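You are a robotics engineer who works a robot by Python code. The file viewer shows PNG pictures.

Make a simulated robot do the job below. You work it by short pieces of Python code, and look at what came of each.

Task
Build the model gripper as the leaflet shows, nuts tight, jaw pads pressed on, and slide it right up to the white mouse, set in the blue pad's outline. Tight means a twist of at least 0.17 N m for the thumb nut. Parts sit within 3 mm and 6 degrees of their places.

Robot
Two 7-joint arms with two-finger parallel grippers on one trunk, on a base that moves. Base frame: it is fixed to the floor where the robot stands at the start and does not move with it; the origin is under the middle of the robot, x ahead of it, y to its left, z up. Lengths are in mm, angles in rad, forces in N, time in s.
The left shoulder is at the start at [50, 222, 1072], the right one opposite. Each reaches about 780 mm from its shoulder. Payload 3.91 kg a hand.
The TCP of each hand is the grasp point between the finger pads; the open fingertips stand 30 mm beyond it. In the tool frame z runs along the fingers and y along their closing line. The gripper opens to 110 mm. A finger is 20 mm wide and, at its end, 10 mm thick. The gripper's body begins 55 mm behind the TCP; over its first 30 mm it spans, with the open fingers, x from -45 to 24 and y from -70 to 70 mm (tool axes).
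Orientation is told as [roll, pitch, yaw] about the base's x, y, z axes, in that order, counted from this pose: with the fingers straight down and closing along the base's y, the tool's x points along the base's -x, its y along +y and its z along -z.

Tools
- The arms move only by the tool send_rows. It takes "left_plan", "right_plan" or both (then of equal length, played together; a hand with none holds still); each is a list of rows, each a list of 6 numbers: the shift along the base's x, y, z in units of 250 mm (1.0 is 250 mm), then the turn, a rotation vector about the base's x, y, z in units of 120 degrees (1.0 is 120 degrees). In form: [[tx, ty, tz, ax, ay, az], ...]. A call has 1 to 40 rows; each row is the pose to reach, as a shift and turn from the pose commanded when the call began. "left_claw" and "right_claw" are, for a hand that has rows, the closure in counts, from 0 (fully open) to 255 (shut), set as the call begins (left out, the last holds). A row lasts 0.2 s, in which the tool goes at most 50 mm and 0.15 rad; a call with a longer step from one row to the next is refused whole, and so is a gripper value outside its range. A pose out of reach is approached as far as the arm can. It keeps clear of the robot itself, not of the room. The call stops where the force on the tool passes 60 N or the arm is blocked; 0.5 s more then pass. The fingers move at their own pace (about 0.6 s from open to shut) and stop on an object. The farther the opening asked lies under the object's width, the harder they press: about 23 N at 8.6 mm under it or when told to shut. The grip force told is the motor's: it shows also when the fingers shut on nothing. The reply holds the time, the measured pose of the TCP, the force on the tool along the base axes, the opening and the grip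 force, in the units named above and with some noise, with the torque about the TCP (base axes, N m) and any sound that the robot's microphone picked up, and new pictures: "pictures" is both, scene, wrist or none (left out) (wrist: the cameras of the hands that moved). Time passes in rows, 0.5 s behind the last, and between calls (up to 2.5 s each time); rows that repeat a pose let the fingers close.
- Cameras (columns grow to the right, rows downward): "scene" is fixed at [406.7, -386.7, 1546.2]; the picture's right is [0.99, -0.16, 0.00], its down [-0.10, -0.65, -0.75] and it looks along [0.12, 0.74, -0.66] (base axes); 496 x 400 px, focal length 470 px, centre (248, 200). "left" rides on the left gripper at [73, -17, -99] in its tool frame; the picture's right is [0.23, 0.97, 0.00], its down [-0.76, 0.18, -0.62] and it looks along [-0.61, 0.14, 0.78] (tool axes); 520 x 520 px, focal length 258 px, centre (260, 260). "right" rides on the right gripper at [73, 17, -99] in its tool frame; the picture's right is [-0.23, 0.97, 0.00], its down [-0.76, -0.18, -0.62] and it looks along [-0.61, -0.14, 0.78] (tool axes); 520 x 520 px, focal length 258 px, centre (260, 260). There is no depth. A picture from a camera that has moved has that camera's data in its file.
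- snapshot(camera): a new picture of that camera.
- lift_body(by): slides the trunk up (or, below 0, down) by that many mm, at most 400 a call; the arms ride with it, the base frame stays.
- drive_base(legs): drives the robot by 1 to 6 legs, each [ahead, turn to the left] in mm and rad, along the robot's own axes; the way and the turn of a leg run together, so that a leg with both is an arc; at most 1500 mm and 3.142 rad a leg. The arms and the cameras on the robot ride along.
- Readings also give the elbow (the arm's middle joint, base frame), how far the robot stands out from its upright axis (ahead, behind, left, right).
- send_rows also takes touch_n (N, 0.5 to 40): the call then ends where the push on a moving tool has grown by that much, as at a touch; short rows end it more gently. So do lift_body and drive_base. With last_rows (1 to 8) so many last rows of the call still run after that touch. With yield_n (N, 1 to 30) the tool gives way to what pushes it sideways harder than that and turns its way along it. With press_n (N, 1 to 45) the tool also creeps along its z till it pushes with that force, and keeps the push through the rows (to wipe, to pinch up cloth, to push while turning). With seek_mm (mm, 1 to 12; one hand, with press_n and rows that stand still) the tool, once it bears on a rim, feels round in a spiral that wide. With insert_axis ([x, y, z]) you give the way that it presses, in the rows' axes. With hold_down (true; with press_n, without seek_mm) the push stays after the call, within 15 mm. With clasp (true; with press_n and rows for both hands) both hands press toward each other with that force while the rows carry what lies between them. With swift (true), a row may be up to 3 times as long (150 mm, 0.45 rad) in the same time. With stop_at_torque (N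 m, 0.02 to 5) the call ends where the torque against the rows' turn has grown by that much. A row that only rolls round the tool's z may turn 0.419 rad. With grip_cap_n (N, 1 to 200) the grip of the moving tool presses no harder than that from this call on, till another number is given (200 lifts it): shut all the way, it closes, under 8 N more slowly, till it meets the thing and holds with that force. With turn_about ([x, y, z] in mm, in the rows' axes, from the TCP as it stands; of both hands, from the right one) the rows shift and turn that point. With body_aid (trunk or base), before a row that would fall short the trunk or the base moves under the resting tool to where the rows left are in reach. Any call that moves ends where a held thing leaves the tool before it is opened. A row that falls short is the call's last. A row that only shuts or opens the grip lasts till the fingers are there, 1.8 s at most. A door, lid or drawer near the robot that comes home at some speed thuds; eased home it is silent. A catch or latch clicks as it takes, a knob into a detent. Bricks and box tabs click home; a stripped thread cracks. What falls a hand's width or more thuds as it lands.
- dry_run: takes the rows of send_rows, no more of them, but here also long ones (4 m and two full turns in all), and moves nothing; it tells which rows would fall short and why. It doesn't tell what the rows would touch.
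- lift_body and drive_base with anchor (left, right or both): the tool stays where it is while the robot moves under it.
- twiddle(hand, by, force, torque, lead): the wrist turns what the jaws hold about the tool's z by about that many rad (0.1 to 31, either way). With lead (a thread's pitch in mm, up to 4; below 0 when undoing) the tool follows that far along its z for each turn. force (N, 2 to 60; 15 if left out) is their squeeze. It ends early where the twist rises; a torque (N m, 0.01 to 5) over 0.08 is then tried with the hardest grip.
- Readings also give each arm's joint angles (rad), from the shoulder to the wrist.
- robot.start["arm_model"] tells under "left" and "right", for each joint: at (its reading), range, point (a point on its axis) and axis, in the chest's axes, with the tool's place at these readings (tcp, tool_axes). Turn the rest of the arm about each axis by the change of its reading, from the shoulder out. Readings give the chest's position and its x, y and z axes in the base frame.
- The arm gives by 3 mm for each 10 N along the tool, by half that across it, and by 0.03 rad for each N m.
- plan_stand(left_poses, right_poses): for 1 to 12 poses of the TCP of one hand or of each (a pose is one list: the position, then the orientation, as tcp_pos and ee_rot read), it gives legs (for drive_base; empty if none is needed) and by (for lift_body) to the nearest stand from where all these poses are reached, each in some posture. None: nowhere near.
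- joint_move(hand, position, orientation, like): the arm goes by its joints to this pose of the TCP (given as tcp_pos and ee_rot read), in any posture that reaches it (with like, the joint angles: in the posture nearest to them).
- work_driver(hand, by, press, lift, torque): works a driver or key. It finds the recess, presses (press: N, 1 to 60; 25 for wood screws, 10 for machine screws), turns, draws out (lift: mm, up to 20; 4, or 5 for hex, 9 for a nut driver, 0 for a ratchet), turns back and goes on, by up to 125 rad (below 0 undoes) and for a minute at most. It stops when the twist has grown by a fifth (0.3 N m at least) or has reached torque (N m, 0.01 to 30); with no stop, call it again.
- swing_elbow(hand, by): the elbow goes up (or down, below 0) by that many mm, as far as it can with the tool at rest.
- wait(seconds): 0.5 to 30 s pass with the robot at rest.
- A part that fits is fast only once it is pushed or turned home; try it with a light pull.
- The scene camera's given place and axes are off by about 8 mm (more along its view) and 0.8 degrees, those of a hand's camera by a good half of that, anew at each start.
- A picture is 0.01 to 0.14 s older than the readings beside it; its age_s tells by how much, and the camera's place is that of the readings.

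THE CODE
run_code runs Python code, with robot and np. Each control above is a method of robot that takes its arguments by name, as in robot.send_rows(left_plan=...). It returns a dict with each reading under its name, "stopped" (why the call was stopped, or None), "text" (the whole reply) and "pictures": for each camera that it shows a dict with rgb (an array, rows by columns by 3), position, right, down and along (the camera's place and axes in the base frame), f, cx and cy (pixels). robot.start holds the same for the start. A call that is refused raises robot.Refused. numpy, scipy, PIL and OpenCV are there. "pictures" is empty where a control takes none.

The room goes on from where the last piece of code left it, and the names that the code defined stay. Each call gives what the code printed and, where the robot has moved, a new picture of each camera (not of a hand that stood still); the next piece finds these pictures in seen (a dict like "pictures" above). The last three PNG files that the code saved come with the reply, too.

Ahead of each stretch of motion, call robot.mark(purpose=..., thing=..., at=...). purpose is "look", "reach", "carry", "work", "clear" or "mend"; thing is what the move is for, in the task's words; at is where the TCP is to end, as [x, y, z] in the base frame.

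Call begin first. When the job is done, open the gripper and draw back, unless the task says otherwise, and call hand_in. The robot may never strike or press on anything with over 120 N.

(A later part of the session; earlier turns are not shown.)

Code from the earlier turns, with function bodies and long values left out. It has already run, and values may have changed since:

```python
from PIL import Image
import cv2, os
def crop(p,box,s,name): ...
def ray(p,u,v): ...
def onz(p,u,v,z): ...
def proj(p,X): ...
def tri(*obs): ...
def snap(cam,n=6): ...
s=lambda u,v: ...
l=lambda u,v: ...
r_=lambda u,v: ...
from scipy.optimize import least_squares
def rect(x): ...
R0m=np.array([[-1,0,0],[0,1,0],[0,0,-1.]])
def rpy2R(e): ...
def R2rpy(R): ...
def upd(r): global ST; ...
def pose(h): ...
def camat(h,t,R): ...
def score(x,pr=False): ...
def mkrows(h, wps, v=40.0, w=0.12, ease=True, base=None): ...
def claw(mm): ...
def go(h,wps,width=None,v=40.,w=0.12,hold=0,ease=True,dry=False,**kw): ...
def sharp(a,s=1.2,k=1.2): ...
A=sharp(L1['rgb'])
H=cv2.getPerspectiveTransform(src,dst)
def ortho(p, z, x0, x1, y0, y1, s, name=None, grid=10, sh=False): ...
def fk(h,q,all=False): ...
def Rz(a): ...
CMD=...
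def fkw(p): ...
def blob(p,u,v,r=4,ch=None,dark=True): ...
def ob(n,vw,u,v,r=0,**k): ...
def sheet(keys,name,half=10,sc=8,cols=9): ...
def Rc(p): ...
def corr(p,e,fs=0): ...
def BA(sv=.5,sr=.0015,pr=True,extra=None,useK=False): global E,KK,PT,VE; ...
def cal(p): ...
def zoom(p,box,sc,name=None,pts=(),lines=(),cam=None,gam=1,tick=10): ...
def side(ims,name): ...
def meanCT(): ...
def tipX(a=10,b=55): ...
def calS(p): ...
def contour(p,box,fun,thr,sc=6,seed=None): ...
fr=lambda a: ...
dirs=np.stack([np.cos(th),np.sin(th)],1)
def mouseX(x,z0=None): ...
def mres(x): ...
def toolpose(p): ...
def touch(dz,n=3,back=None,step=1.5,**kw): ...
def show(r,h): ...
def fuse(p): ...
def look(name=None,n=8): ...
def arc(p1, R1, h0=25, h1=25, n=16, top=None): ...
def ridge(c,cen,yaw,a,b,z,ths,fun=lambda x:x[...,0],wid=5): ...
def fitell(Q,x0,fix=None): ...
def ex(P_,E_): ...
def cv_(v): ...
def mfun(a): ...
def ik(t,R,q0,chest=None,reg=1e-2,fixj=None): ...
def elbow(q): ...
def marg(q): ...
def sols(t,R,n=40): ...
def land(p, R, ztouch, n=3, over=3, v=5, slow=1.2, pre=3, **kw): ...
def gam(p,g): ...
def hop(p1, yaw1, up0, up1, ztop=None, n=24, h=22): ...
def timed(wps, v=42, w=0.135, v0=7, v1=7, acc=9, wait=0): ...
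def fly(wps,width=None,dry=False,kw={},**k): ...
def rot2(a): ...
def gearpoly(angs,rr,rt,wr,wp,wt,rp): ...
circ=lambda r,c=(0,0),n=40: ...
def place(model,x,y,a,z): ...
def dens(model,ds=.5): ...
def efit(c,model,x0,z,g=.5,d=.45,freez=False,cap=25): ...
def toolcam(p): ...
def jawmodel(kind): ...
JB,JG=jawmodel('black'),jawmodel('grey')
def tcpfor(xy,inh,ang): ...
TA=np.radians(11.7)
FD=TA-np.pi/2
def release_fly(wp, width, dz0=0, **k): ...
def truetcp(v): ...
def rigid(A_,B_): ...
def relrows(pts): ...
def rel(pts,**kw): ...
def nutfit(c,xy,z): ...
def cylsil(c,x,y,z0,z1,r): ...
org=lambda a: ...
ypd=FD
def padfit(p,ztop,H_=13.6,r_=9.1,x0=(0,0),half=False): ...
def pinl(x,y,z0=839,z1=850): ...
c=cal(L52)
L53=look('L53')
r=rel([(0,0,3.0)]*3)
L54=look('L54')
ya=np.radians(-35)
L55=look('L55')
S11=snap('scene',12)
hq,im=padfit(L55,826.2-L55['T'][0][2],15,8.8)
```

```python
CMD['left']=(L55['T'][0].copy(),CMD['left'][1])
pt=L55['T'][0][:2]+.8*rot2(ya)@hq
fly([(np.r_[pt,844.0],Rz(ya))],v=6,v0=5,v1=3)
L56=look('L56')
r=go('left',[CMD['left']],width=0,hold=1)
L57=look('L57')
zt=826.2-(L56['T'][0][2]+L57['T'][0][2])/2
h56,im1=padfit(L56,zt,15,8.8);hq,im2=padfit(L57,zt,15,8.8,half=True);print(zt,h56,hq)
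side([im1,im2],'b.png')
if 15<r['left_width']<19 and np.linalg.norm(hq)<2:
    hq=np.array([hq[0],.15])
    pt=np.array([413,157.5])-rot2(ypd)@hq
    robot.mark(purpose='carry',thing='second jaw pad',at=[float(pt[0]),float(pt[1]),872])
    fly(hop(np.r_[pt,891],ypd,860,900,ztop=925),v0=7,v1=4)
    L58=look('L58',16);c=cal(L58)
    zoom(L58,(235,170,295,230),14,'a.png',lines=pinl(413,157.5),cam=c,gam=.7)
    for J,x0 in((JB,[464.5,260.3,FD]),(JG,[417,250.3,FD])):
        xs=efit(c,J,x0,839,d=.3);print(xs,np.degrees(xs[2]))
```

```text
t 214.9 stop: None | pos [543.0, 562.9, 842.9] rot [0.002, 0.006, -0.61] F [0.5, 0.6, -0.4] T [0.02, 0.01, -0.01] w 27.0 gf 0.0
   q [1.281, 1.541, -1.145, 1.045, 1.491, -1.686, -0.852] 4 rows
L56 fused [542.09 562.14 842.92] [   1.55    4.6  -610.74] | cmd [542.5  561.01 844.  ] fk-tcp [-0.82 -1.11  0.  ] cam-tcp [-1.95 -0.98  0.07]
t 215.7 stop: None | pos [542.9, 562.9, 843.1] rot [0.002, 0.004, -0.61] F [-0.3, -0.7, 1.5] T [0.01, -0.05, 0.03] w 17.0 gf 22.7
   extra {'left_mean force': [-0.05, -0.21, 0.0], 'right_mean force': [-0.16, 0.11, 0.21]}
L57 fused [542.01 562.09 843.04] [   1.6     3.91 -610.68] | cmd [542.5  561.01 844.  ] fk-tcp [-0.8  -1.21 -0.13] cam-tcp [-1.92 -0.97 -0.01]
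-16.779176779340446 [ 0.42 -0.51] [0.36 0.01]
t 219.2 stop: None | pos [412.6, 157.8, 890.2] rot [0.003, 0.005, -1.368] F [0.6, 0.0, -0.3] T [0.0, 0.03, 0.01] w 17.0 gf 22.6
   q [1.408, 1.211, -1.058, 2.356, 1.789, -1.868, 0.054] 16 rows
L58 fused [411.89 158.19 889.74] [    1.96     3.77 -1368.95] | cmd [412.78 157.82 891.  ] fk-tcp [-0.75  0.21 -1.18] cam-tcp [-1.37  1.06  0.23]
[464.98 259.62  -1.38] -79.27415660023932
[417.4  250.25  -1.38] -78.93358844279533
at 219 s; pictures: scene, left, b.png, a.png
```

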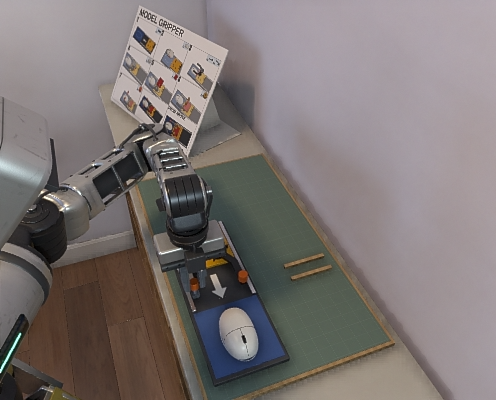

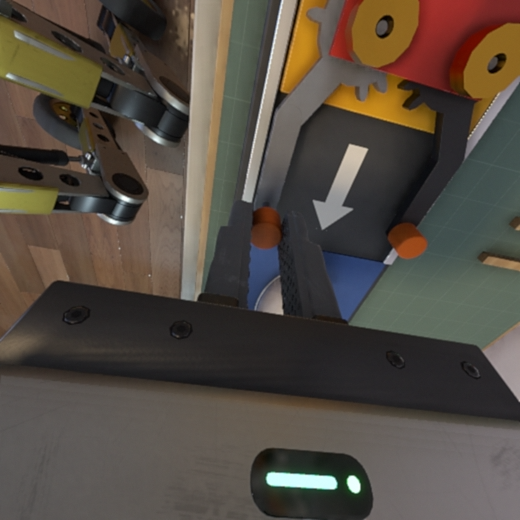

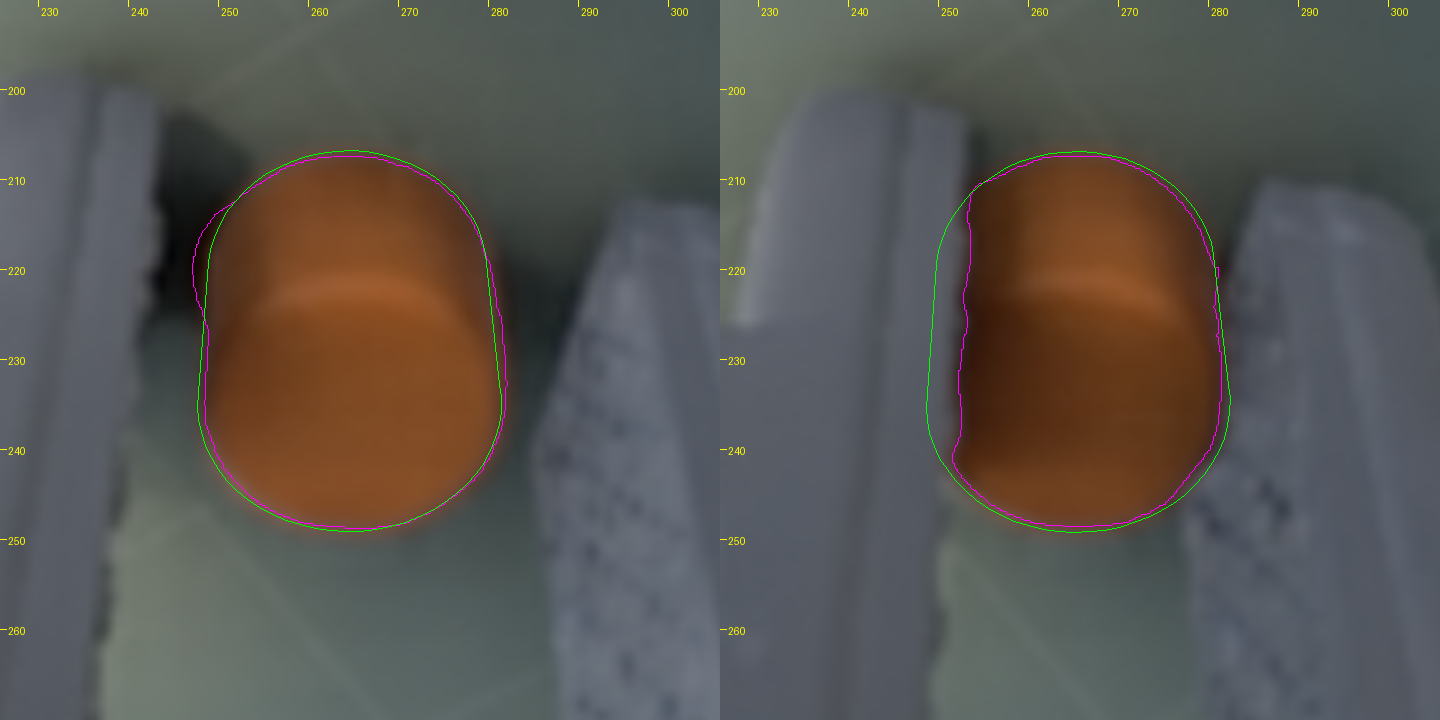

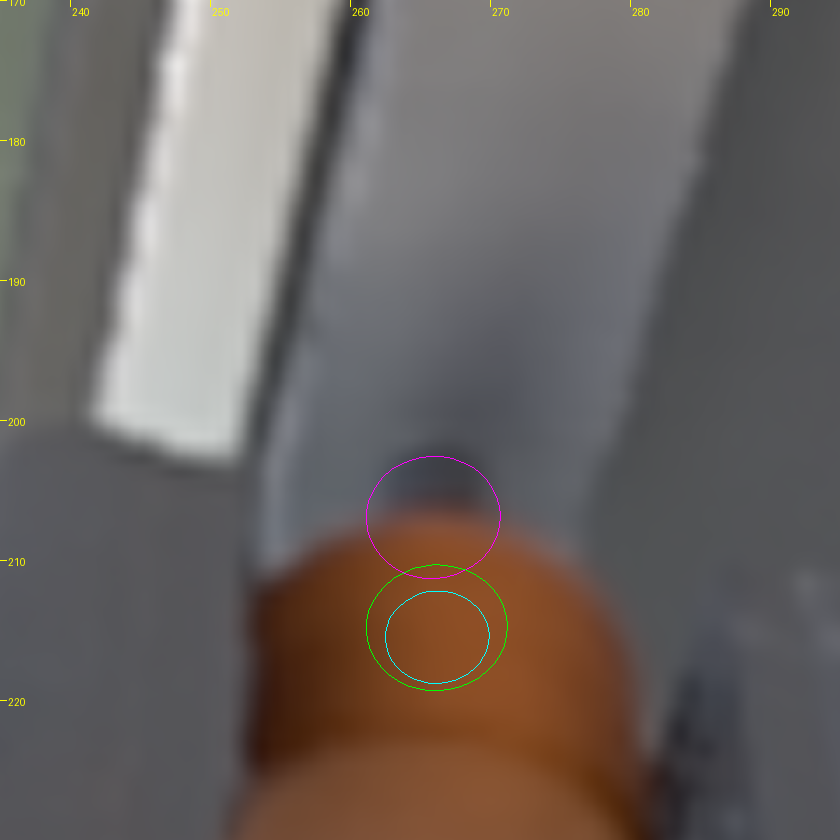

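```python
robot.mark(purpose='work',thing='second jaw pad',at=[413,157.7,870.5])
r=rel([(.85,-.2,-z) for z in (2,4,5.5,6.8,8,9.3,10.6,12,13.7,15.4,17)],touch_n=5)
L59=look('L59')
if L59['T'][0][2]<876:
    r=rel([(0,0,0)]*7,press_n=18)
    L60=look('L60')
    side([zoom(p,(200,100,440,280),3.3,gam=.7) for p in (L59,L60)],'a.png')
```

```text
t 221.4 stop: stopped in row 8 (left hand): the force on the tool changed by as much as was asked; the commanded pose now lies on the row's line, as far along as the tool got | pos [414.2, 157.8, 882.0] rot [0.004, 0.003, -1.367] F [0.9, 0.1, 0.0] T [0.04, 0.03, 0.06] w 17.0 gf 23.5
L59 fused [413.6  158.16 881.96] [    3.84     1.9  -1367.08] | cmd [413.63 157.62 881.51] fk-tcp [-0.34  0.19 -0.82] cam-tcp [-1.62  0.98  1.13]
at 221 s; pictures: scene, left
```

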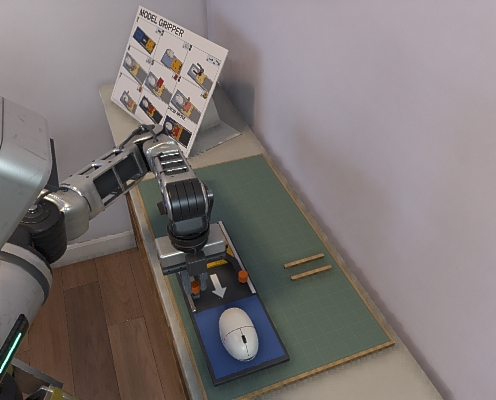

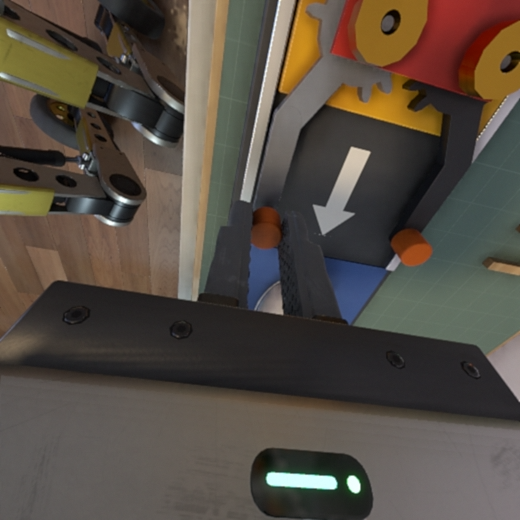

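```python
L59['rgb']=snap('left',16)['rgb']
for p in (L58,L59):
    c=cal(p);t,R=p['T']
    n1=efit(c,[circ(3)],[417.2,250.3,0],857.5,d=.3)[:2];n2=efit(c,[circ(3)],[464.9,260,0],857.5,d=.3)[:2]
    u,v=proj(c,[506.3,177.3,847]);k=contour(p,(u-28,v-28,u+28,v+28),org,.25)
    f=least_squares(lambda x:((cylsil(c,x[0],x[1],838.5,853.5,8.8)@dirs.T).max(0)-(k@dirs.T).max(0)),[506,177]).x
    hh,_=padfit(p,zt,15,8.8,half=True)
    print(n1,n2,f,'held',hh,(t+R@R0m@np.r_[hh[0],.1,-32])[:2])
ims=[]
for i,p in enumerate((L58,L59)):
    ortho(gam(cal(p),.7),839,390,436,140,200,12,'b.png',5);ims.append(Image.open('b.png').copy())
os.remove('b.png');side(ims,'a.png')
```

```text
[417.69 250.55] [465.32 260.42] [504.7  177.51] held [-0.02 -0.02] [412.02 158.35]
[417.95 250.67] [465.7  260.49] [505.52 177.29] held [-0.05  0.17] [413.79 158.32]
at 221 s; pictures: a.png
```

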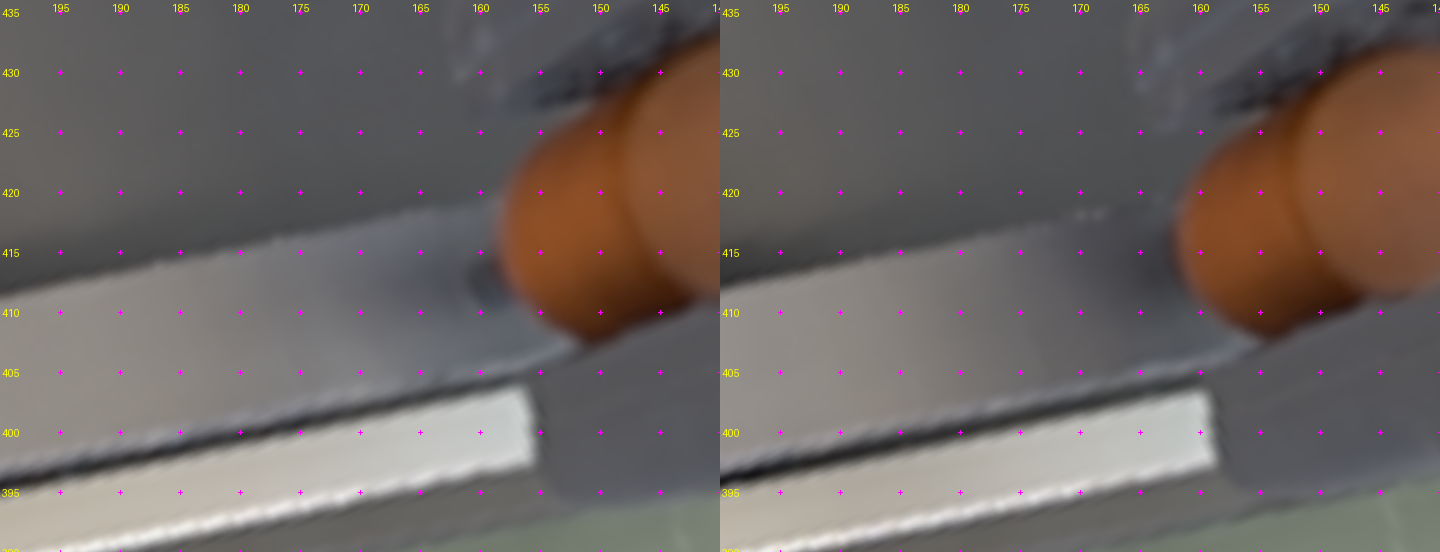

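```python
r=rel([(-.9,-.4,.5)]+[(-.9,-.4,-z) for z in (.6,1.8,3.2,4.8,6.4,8,9.3)],touch_n=6)
L60=look('L60')
if L60['T'][0][2]<876:
    r=rel([(0,0,0)]*7,press_n=18)
    L61=look('L61')
    side([zoom(p,(200,100,440,280),3.3,gam=.7) for p in (L60,L61)],'a.png')
```

```text
t 223.4 stop: None | pos [411.6, 156.7, 873.9] rot [0.004, 0.003, -1.367] F [1.0, 0.3, -0.1] T [0.05, -0.04, 0.0] w 17.0 gf 23.1
L60 fused [411.98 157.65 872.67] [    3.54     2.6  -1366.84] | cmd [412.73 157.22 872.21] fk-tcp [ 0.92  1.48 -1.88] cam-tcp [-0.09  1.06 -1.45]
t 224.9 stop: None | pos [412.1, 157.8, 872.2] rot [0.005, 0.001, -1.367] F [-1.6, 0.2, 17.8] T [0.04, 0.07, -0.01] w 17.0 gf 22.2
   extra {'left_mean force': [-0.44, 0.58, 15.77], 'right_mean force': [0.01, 0.2, 0.12], 'heard': 'snap'}
L61 fused [412.77 157.9  870.9 ] [    6.78    -0.22 -1367.2 ] | cmd [412.73 157.22 871.09] fk-tcp [ 1.49  0.09 -1.37] cam-tcp [ 0.05  0.23 -2.48]
at 225 s; pictures: scene, left, a.png
```

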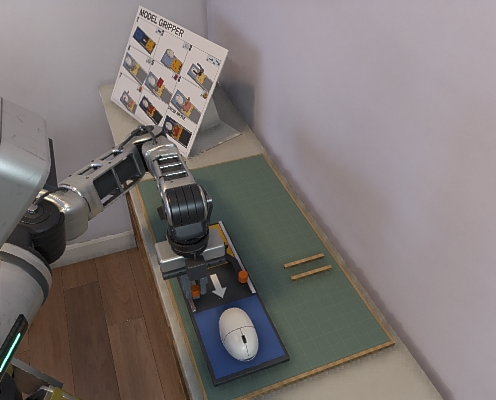

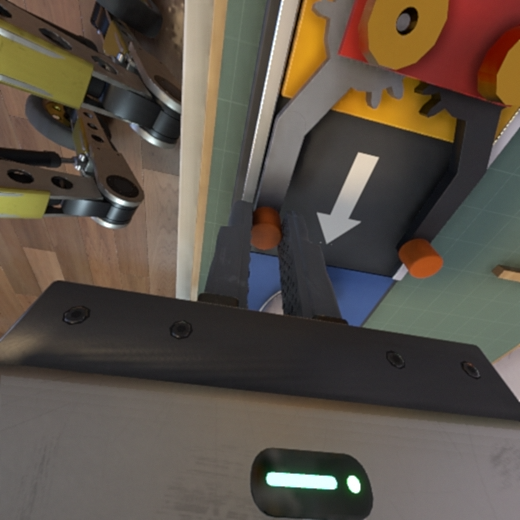

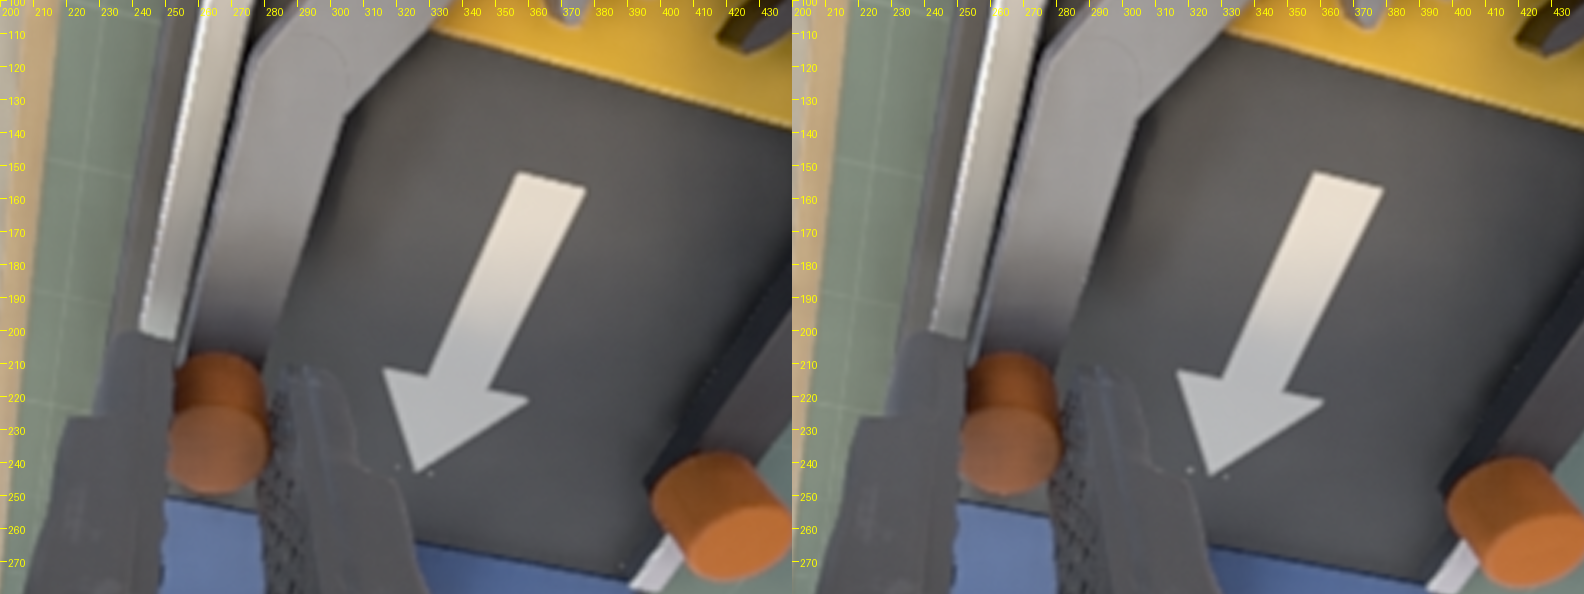

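```python
r=rel([(0,0,4),(0,0,8),(0,0,10.3),(0,0,10.3),(0,0,10.3)])
L62=look('L62')
```

```text
t 226.0 stop: None | pos [412.9, 158.3, 874.1] rot [0.002, -0.002, -1.367] F [0.3, 0.3, -2.2] T [-0.11, 0.03, 0.0] w 17.0 gf 22.8
   extra {'left_mean force': [-0.14, 0.71, -1.34], 'right_mean force': [0.48, 0.2, 0.05]}
L62 fused [412.59 157.78 874.18] [    1.79    -2.01 -1367.56] | cmd [412.73 157.22 881.39] fk-tcp [ 0.19 -0.81 -0.09] cam-tcp [-1.41 -0.57  0.44]
at 226 s; pictures: scene, left
```

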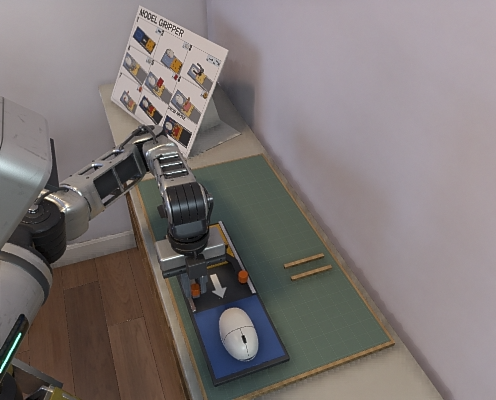

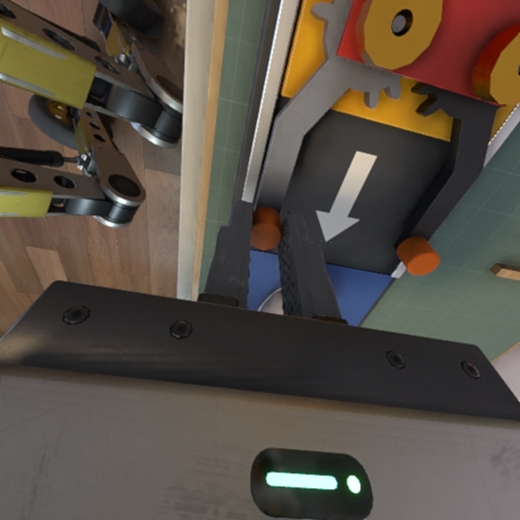

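```python
L62['rgb']=snap('left',16)['rgb']
side([zoom(p,(235,150,305,255),7.5,gam=.6) for p in (L60,L61,L62)],'a.png')
def edges(p,v):
    g=np.asarray(p['rgb'],float)[v-2:v+3].mean((0,2));d=np.abs(np.diff(np.log(g)));out=[]
    for lo,hi in((245,275),(278,305)):
        i=lo+np.argmax(d[lo:hi]);out.append(round(float((d[i-2:i+3]*np.arange(i-2,i+3)).sum()/d[i-2:i+3].sum()+1),2))
    return out
for p in (L60,L61,L62): print([edges(p,v) for v in (150,170,185)])
```

```text
[[266.59, 299.99], [261.34, 293.57], [257.71, 288.19]]
[[266.28, 300.56], [261.39, 294.13], [257.65, 289.25]]
[[266.52, 300.0], [261.24, 293.63], [257.35, 288.55]]
at 226 s; pictures: a.png
```

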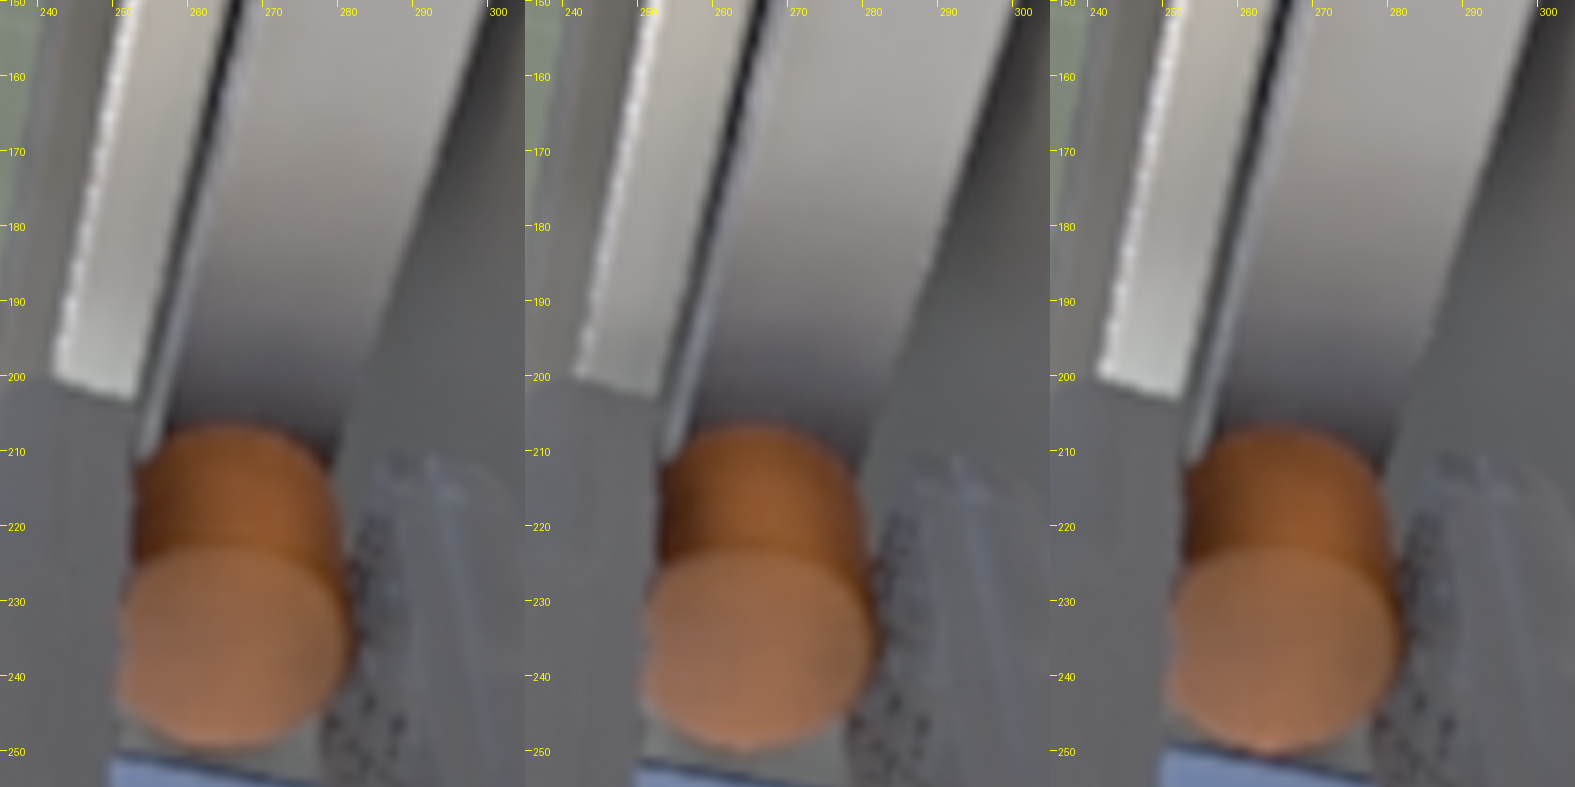

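```python
CMD['left']=(np.array([412.7,157.6,875.0]),Rz(ypd))
robot.mark(purpose='reach',thing='handle of the model gripper',at=[410,322,879])
release_fly(hop([410,322.1,904],TA,895,906,ztop=920),27,dz0=-2.8)
L63=look('L63');S12=snap('scene',16);c=cal(L63)
HD=[np.array([[-20,-6],[20,-6],[20,6],[-20,6],[-20,-6]])]
side([zoom(L63,(200,150,330,290),6,lines=place(HD,410,322.1,TA,866),cam=c),zoom(S12,(160,210,270,320),7)],'a.png')
cs_=calS(S12)
for x0 in((413,157.7),(506,177.3)):
    u,v=proj(cs_,[*x0,846]);k=contour(S12,(u-9,v-10,u+9,v+10),org,.2)
    f=least_squares(lambda x:((cylsil(cs_,x[0],x0[1],x[1]-15,x[1],x[2])@dirs.T).max(0)-(k@dirs.T).max(0)),[x0[0],854,8.8]).x;print(f)
```

```text
t 230.2 stop: None | pos [410.0, 321.4, 903.1] rot [0.0, -0.002, 0.208] F [-1.2, -0.3, 0.5] T [0.0, 0.02, 0.0] w 27.4 gf 0.1
   q [1.403, 1.826, -1.072, 2.243, 1.817, -1.805, 0.927] 19 rows
L63 fused [409.78 321.88 902.98] [  0.34  -1.27 207.75] | cmd [410.  322.1 904. ] fk-tcp [ 0.06  0.87 -0.2 ] cam-tcp [-0.87  0.36 -0.13]
[413.04 853.9   10.6 ]
[505.99 852.42  11.46]
at 230 s; pictures: scene, left, a.png
```

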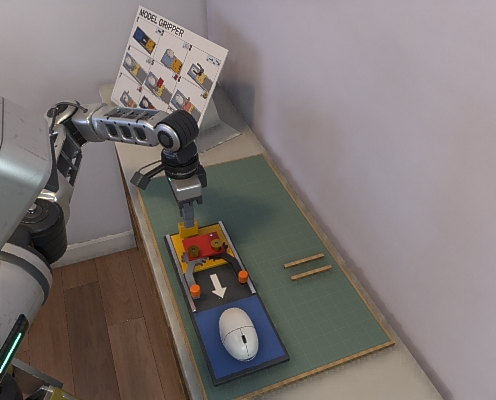

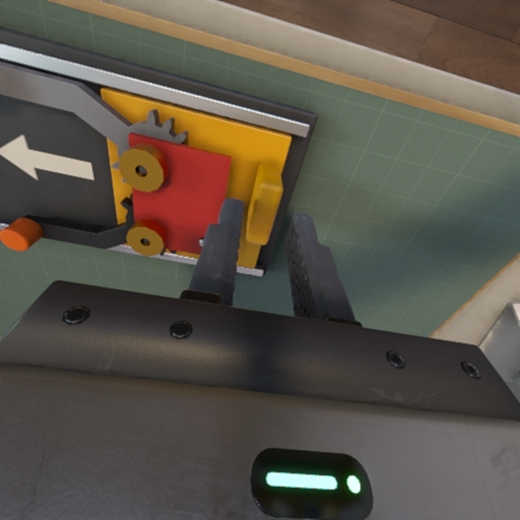

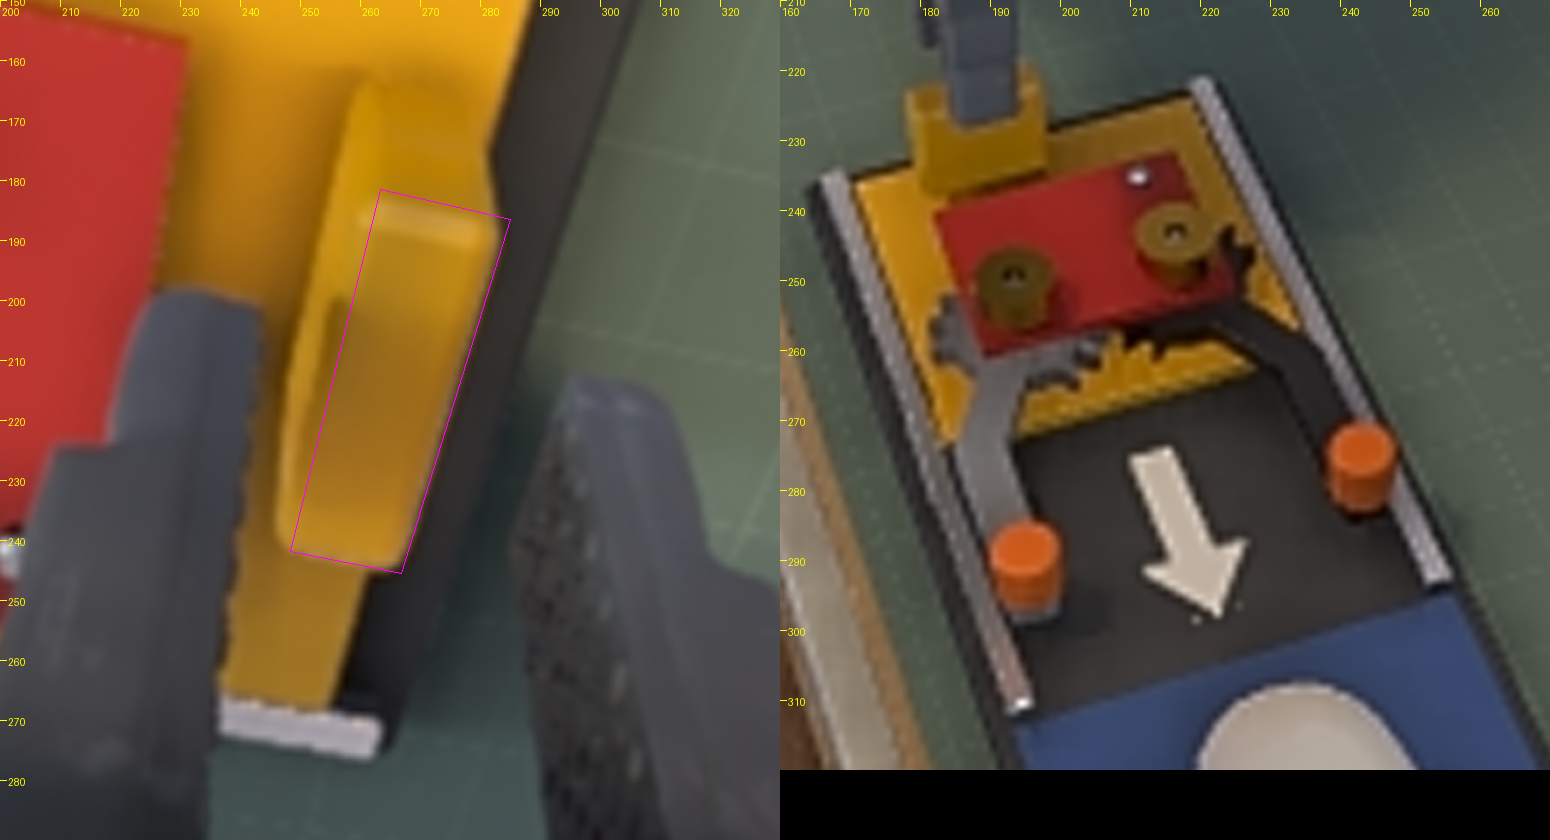

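```python
print(onz(cs_,195.1,288.3,853.7),onz(cs_,242.8,274.3,853.7))
TA=np.radians(11.8);fv=np.array([np.sin(TA),-np.cos(TA),0])
fly([([410.4,321.4,880],Rz(TA))],v=8,v0=6,v1=4)
r=go('left',[CMD['left']],width=3,hold=1)
L64=look('L64')
ds=[4,12,24,38,52,66,79,89,96,100]
d=robot.dry_run(left_plan=relrows([fv*s_ for s_ in ds+[110]]));print(d['text'])
if 'every row' in d['text'] and 9<r['left_width']<15:
    robot.mark(purpose='work',thing='model gripper',at=[float(a) for a in CMD['left'][0]+fv*106])
    r=rel([fv*s_ for s_ in ds])
    L65=look('L65');S13=snap('scene',12)
    print((L65['T'][0]-L64['T'][0])@fv)
    zoom(S13,(160,210,300,390),6,'a.png')
```

```text
[413.19 156.71 853.7 ] [505.76 176.11 853.7 ]
t 231.4 stop: None | pos [410.8, 320.8, 879.8] rot [0.0, -0.004, 0.207] F [0.1, 0.8, -0.4] T [-0.02, 0.01, 0.02] w 27.4 gf 0.1
   q [1.365, 1.852, -1.133, 2.269, 1.768, -1.714, 0.911] 4 rows
t 232.2 stop: None | pos [410.7, 320.8, 879.7] rot [0.0, -0.002, 0.207] F [0.4, -0.4, -0.5] T [0.03, 0.0, -0.02] w 13.7 gf 23.5
   extra {'left_mean force': [0.06, -0.08, 0.0], 'right_mean force': [0.21, -0.38, 0.12]}
L64 fused [410.29 321.71 879.38] [ -0.32  -2.34 205.61] | cmd [410.4 321.4 880. ] fk-tcp [-0.31  1.02 -0.1 ] cam-tcp [-0.97  1.66 -0.99]
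every row is in reach
t 234.5 stop: None | pos [430.9, 223.8, 878.6] rot [0.002, -0.004, 0.208] F [-0.7, 1.0, 0.2] T [0.12, 0.08, 0.09] w 13.7 gf 23.3
L65 fused [430.74 223.87 879.32] [  2.53  -3.11 207.41] | cmd [430.85 223.51 880.  ] fk-tcp [-0.11  0.01  1.09] cam-tcp [-0.39  0.24  0.88]
99.95762448267142
at 235 s; pictures: scene, left, a.png
```

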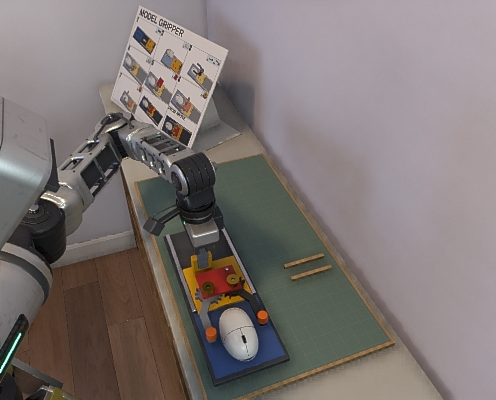

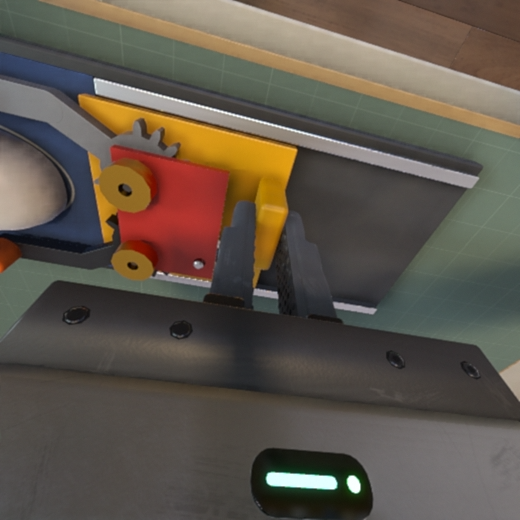

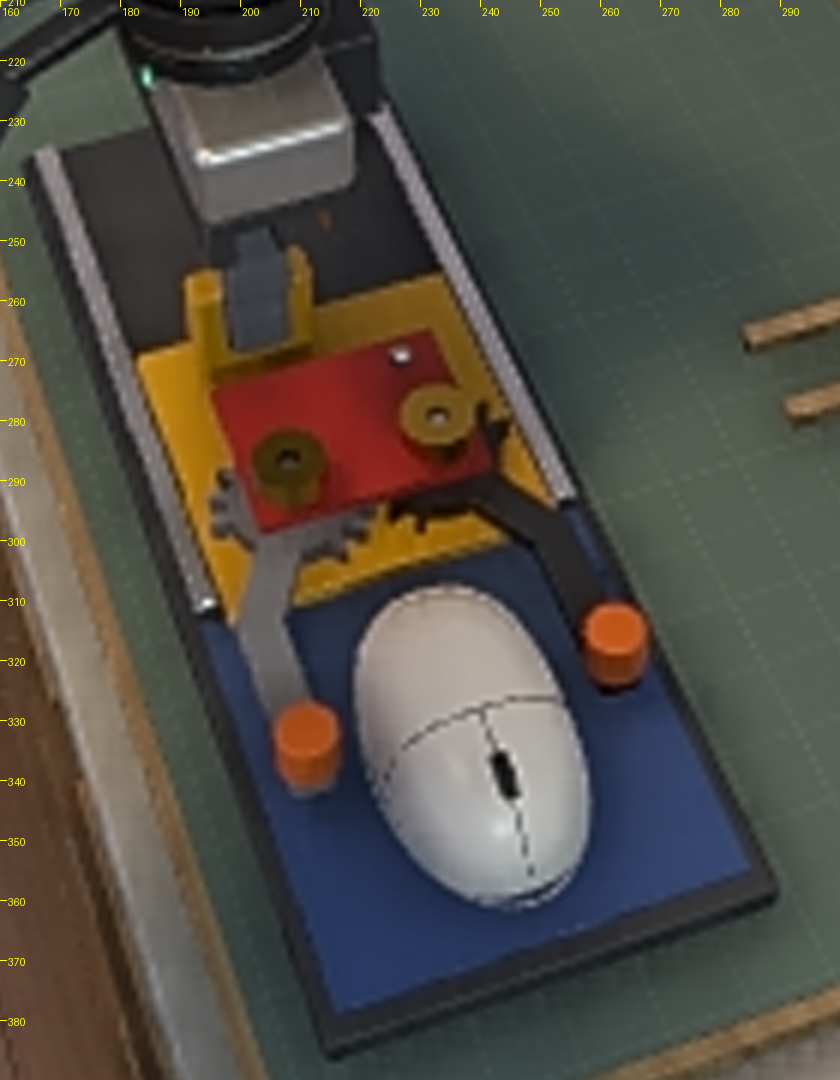

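```python
r=rel([fv*s_ for s_ in (1.8,3.4,4.8,6,7.2,8.4,9.5)],touch_n=6)
L66=look('L66');S14=snap('scene',12)
print((L66['T'][0]-L64['T'][0])@fv)
c=cal(L66)
def rect_img(c,z,name):
    # same frame as the rectified leaflet view
    ev=np.array([np.cos(TA),np.sin(TA),0]);e0=np.array([481,64,0])@ev
    U,Vv=np.meshgrid(np.arange(1500)+.5,np.arange(640)+.5);F_=np.array([481,64,0])@fv-(U-319)/3.91;E_=e0+(Vv-320)/3.91
    X=F_[...,None]*fv+E_[...,None]*ev+[0,0,z];uv=(proj(c,X)-.5).astype(np.float32)
    return np.clip(cv2.remap(np.asarray(c['rgb'],np.float32),uv[...,0],uv[...,1],cv2.INTER_CUBIC),0,255).astype(np.uint8)
leaf=cv2.warpPerspective(A.astype(np.uint8),H,(1500,640),flags=cv2.INTER_LANCZOS4)
Image.fromarray(np.vstack([leaf,rect_img(c,831,'')])).save('a.png')
```

```text
t 236.7 stop: stopped in row 7 (left hand): the force on the tool changed by as much as was asked; the commanded pose now lies on the row's line, as far along as the tool got | pos [432.6, 216.6, 879.9] rot [0.005, -0.003, 0.208] F [-0.2, 1.6, 0.3] T [0.0, -0.01, -0.04] w 13.7 gf 23.3
L66 fused [432.1  216.65 879.16] [  3.91  -2.88 208.2 ] | cmd [432.79 214.21 879.51] fk-tcp [-0.2   0.27 -0.65] cam-tcp [-1.46 -0.26 -1.64]
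107.30651282640599
at 237 s; pictures: scene, left, a.png
```

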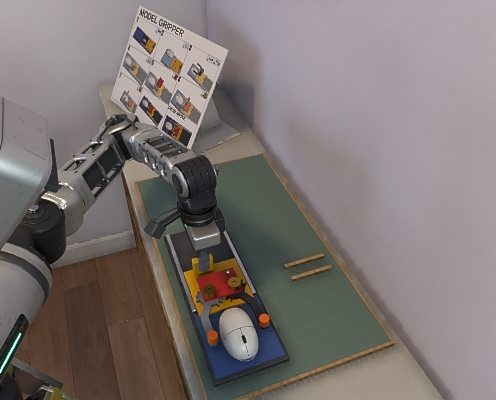

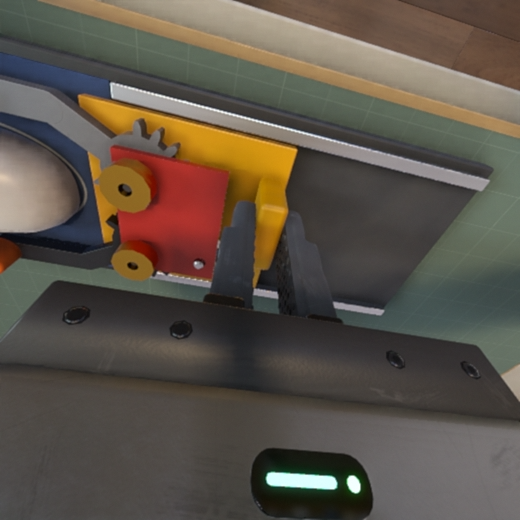

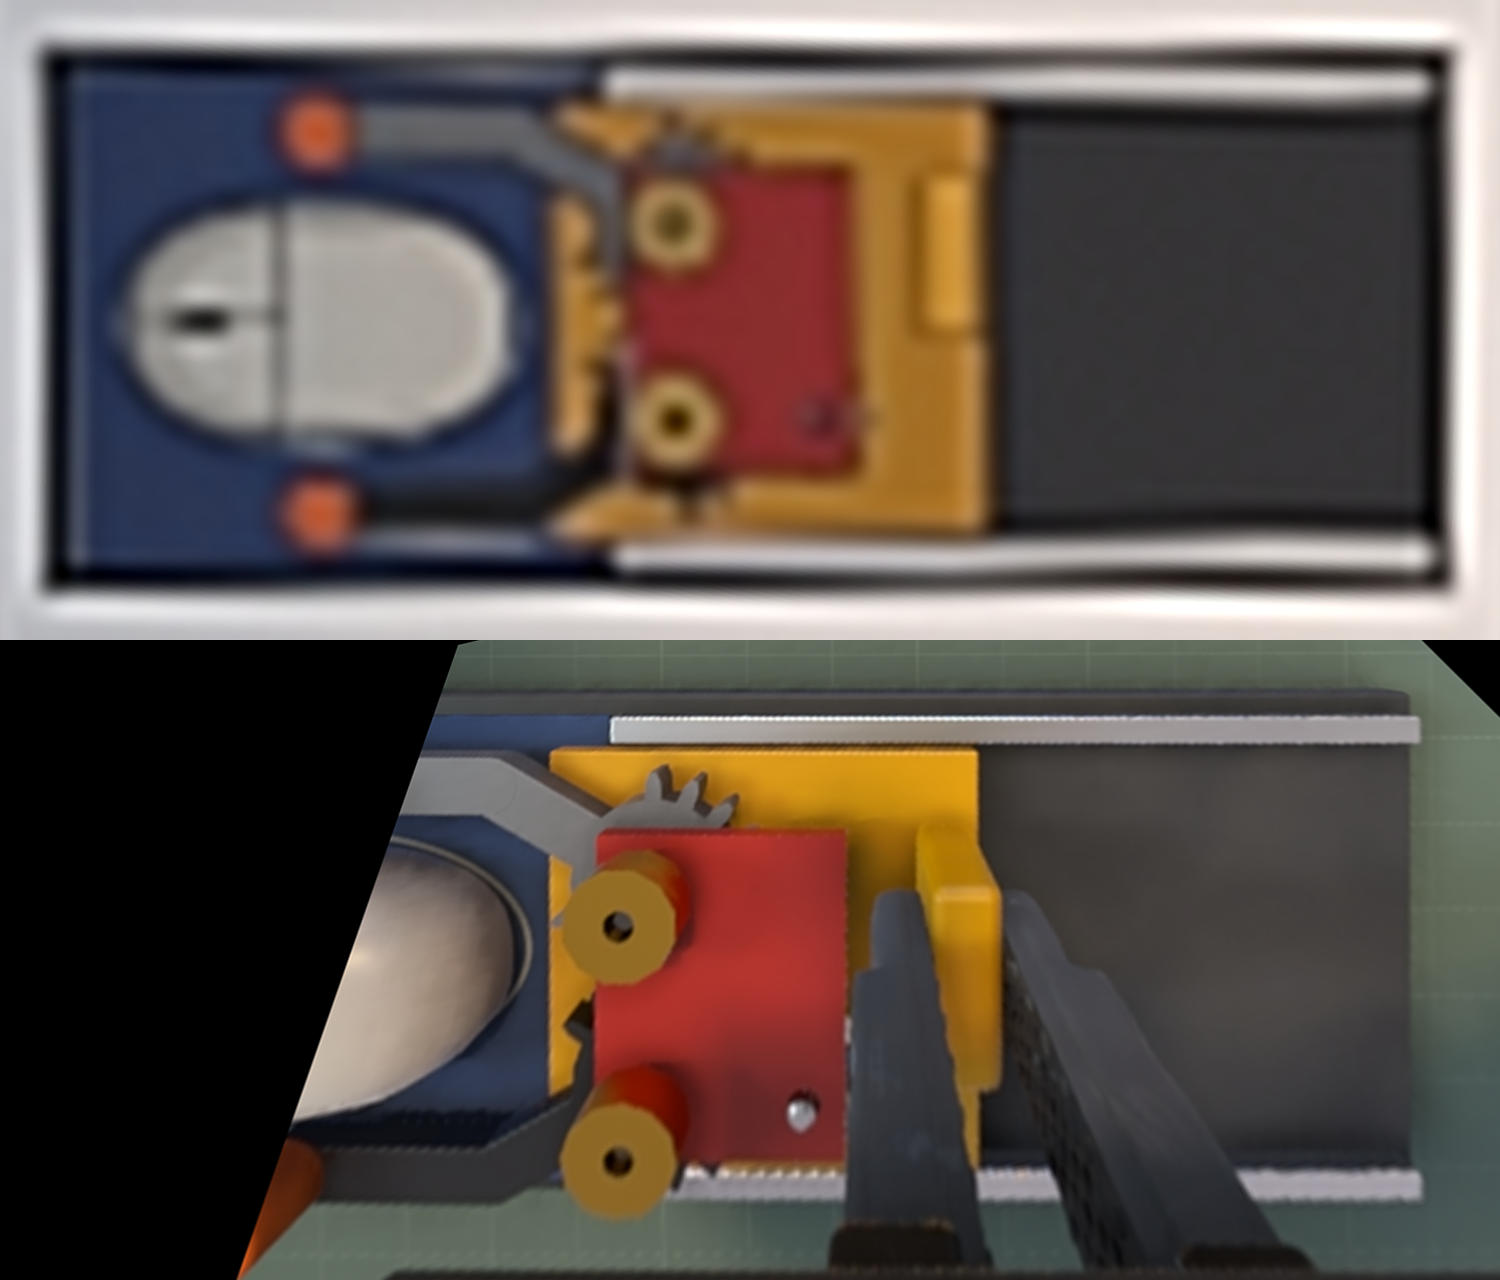

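```python
CMD['left']=(L66['T'][0].copy(),Rz(TA))
robot.mark(purpose='clear',thing='model gripper',at=[432,217,1010])
release_fly([(np.r_[L66['T'][0][:2],1010],Rz(TA))],32)
L67=look('L67',16);S15=snap('scene',16);c=cal(L67);cs_=calS(S15)
ev=np.array([np.cos(TA),np.sin(TA),0]);O=np.array([481,64,0])
sh=fv[:2]*110.3
for nm,J,x0 in(('black',JB,[*(PT['postF'][:2]+sh),FD]),('grey',JG,[*(PT['postN'][:2]+sh),FD])):
    for cc,dd_ in((c,.5),(cs_,1)):
        xs=efit(cc,J[2:],x0,839,d=dd_);print(nm,xs[:2]-x0[:2],'angle off',np.degrees(xs[2]-TA)+90)
Image.fromarray(np.vstack([leaf,rect_img(c,853.7,'')])).save('a.png')
zoom(S15,(165,235,300,390),7,'b.png',cam=cs_,lines=[l_ for s_ in(-1,1) for l_ in place([circ(9)],*(O+ev*47.3*s_)[:2],0,853.7)]);
```

```text
t 239.4 stop: None | pos [431.6, 215.9, 1011.1] rot [0.003, -0.003, 0.208] F [0.0, 0.5, -0.1] T [-0.02, -0.01, 0.0] w 31.6 gf 0.1
   q [2.297, 1.283, -1.639, 2.072, 2.082, -2.009, 1.367] 10 rows
L67 fused [ 431.55  216.1  1010.79] [  2.71  -2.58 207.66] | cmd [ 432.1   216.65 1010.  ] fk-tcp [ 0.69  0.34 -0.47] cam-tcp [-1.26  0.18 -0.38]
black [-0.66  0.71] angle off 0.652988166625974
black [-0.08 -0.61] angle off 0.8147370640634648
grey [ 0.24 -0.07] angle off 0.2627422300742097
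grey [-0.27 -0.11] angle off 0.2391562031924508
at 239 s; pictures: scene, left, a.png, b.png
```

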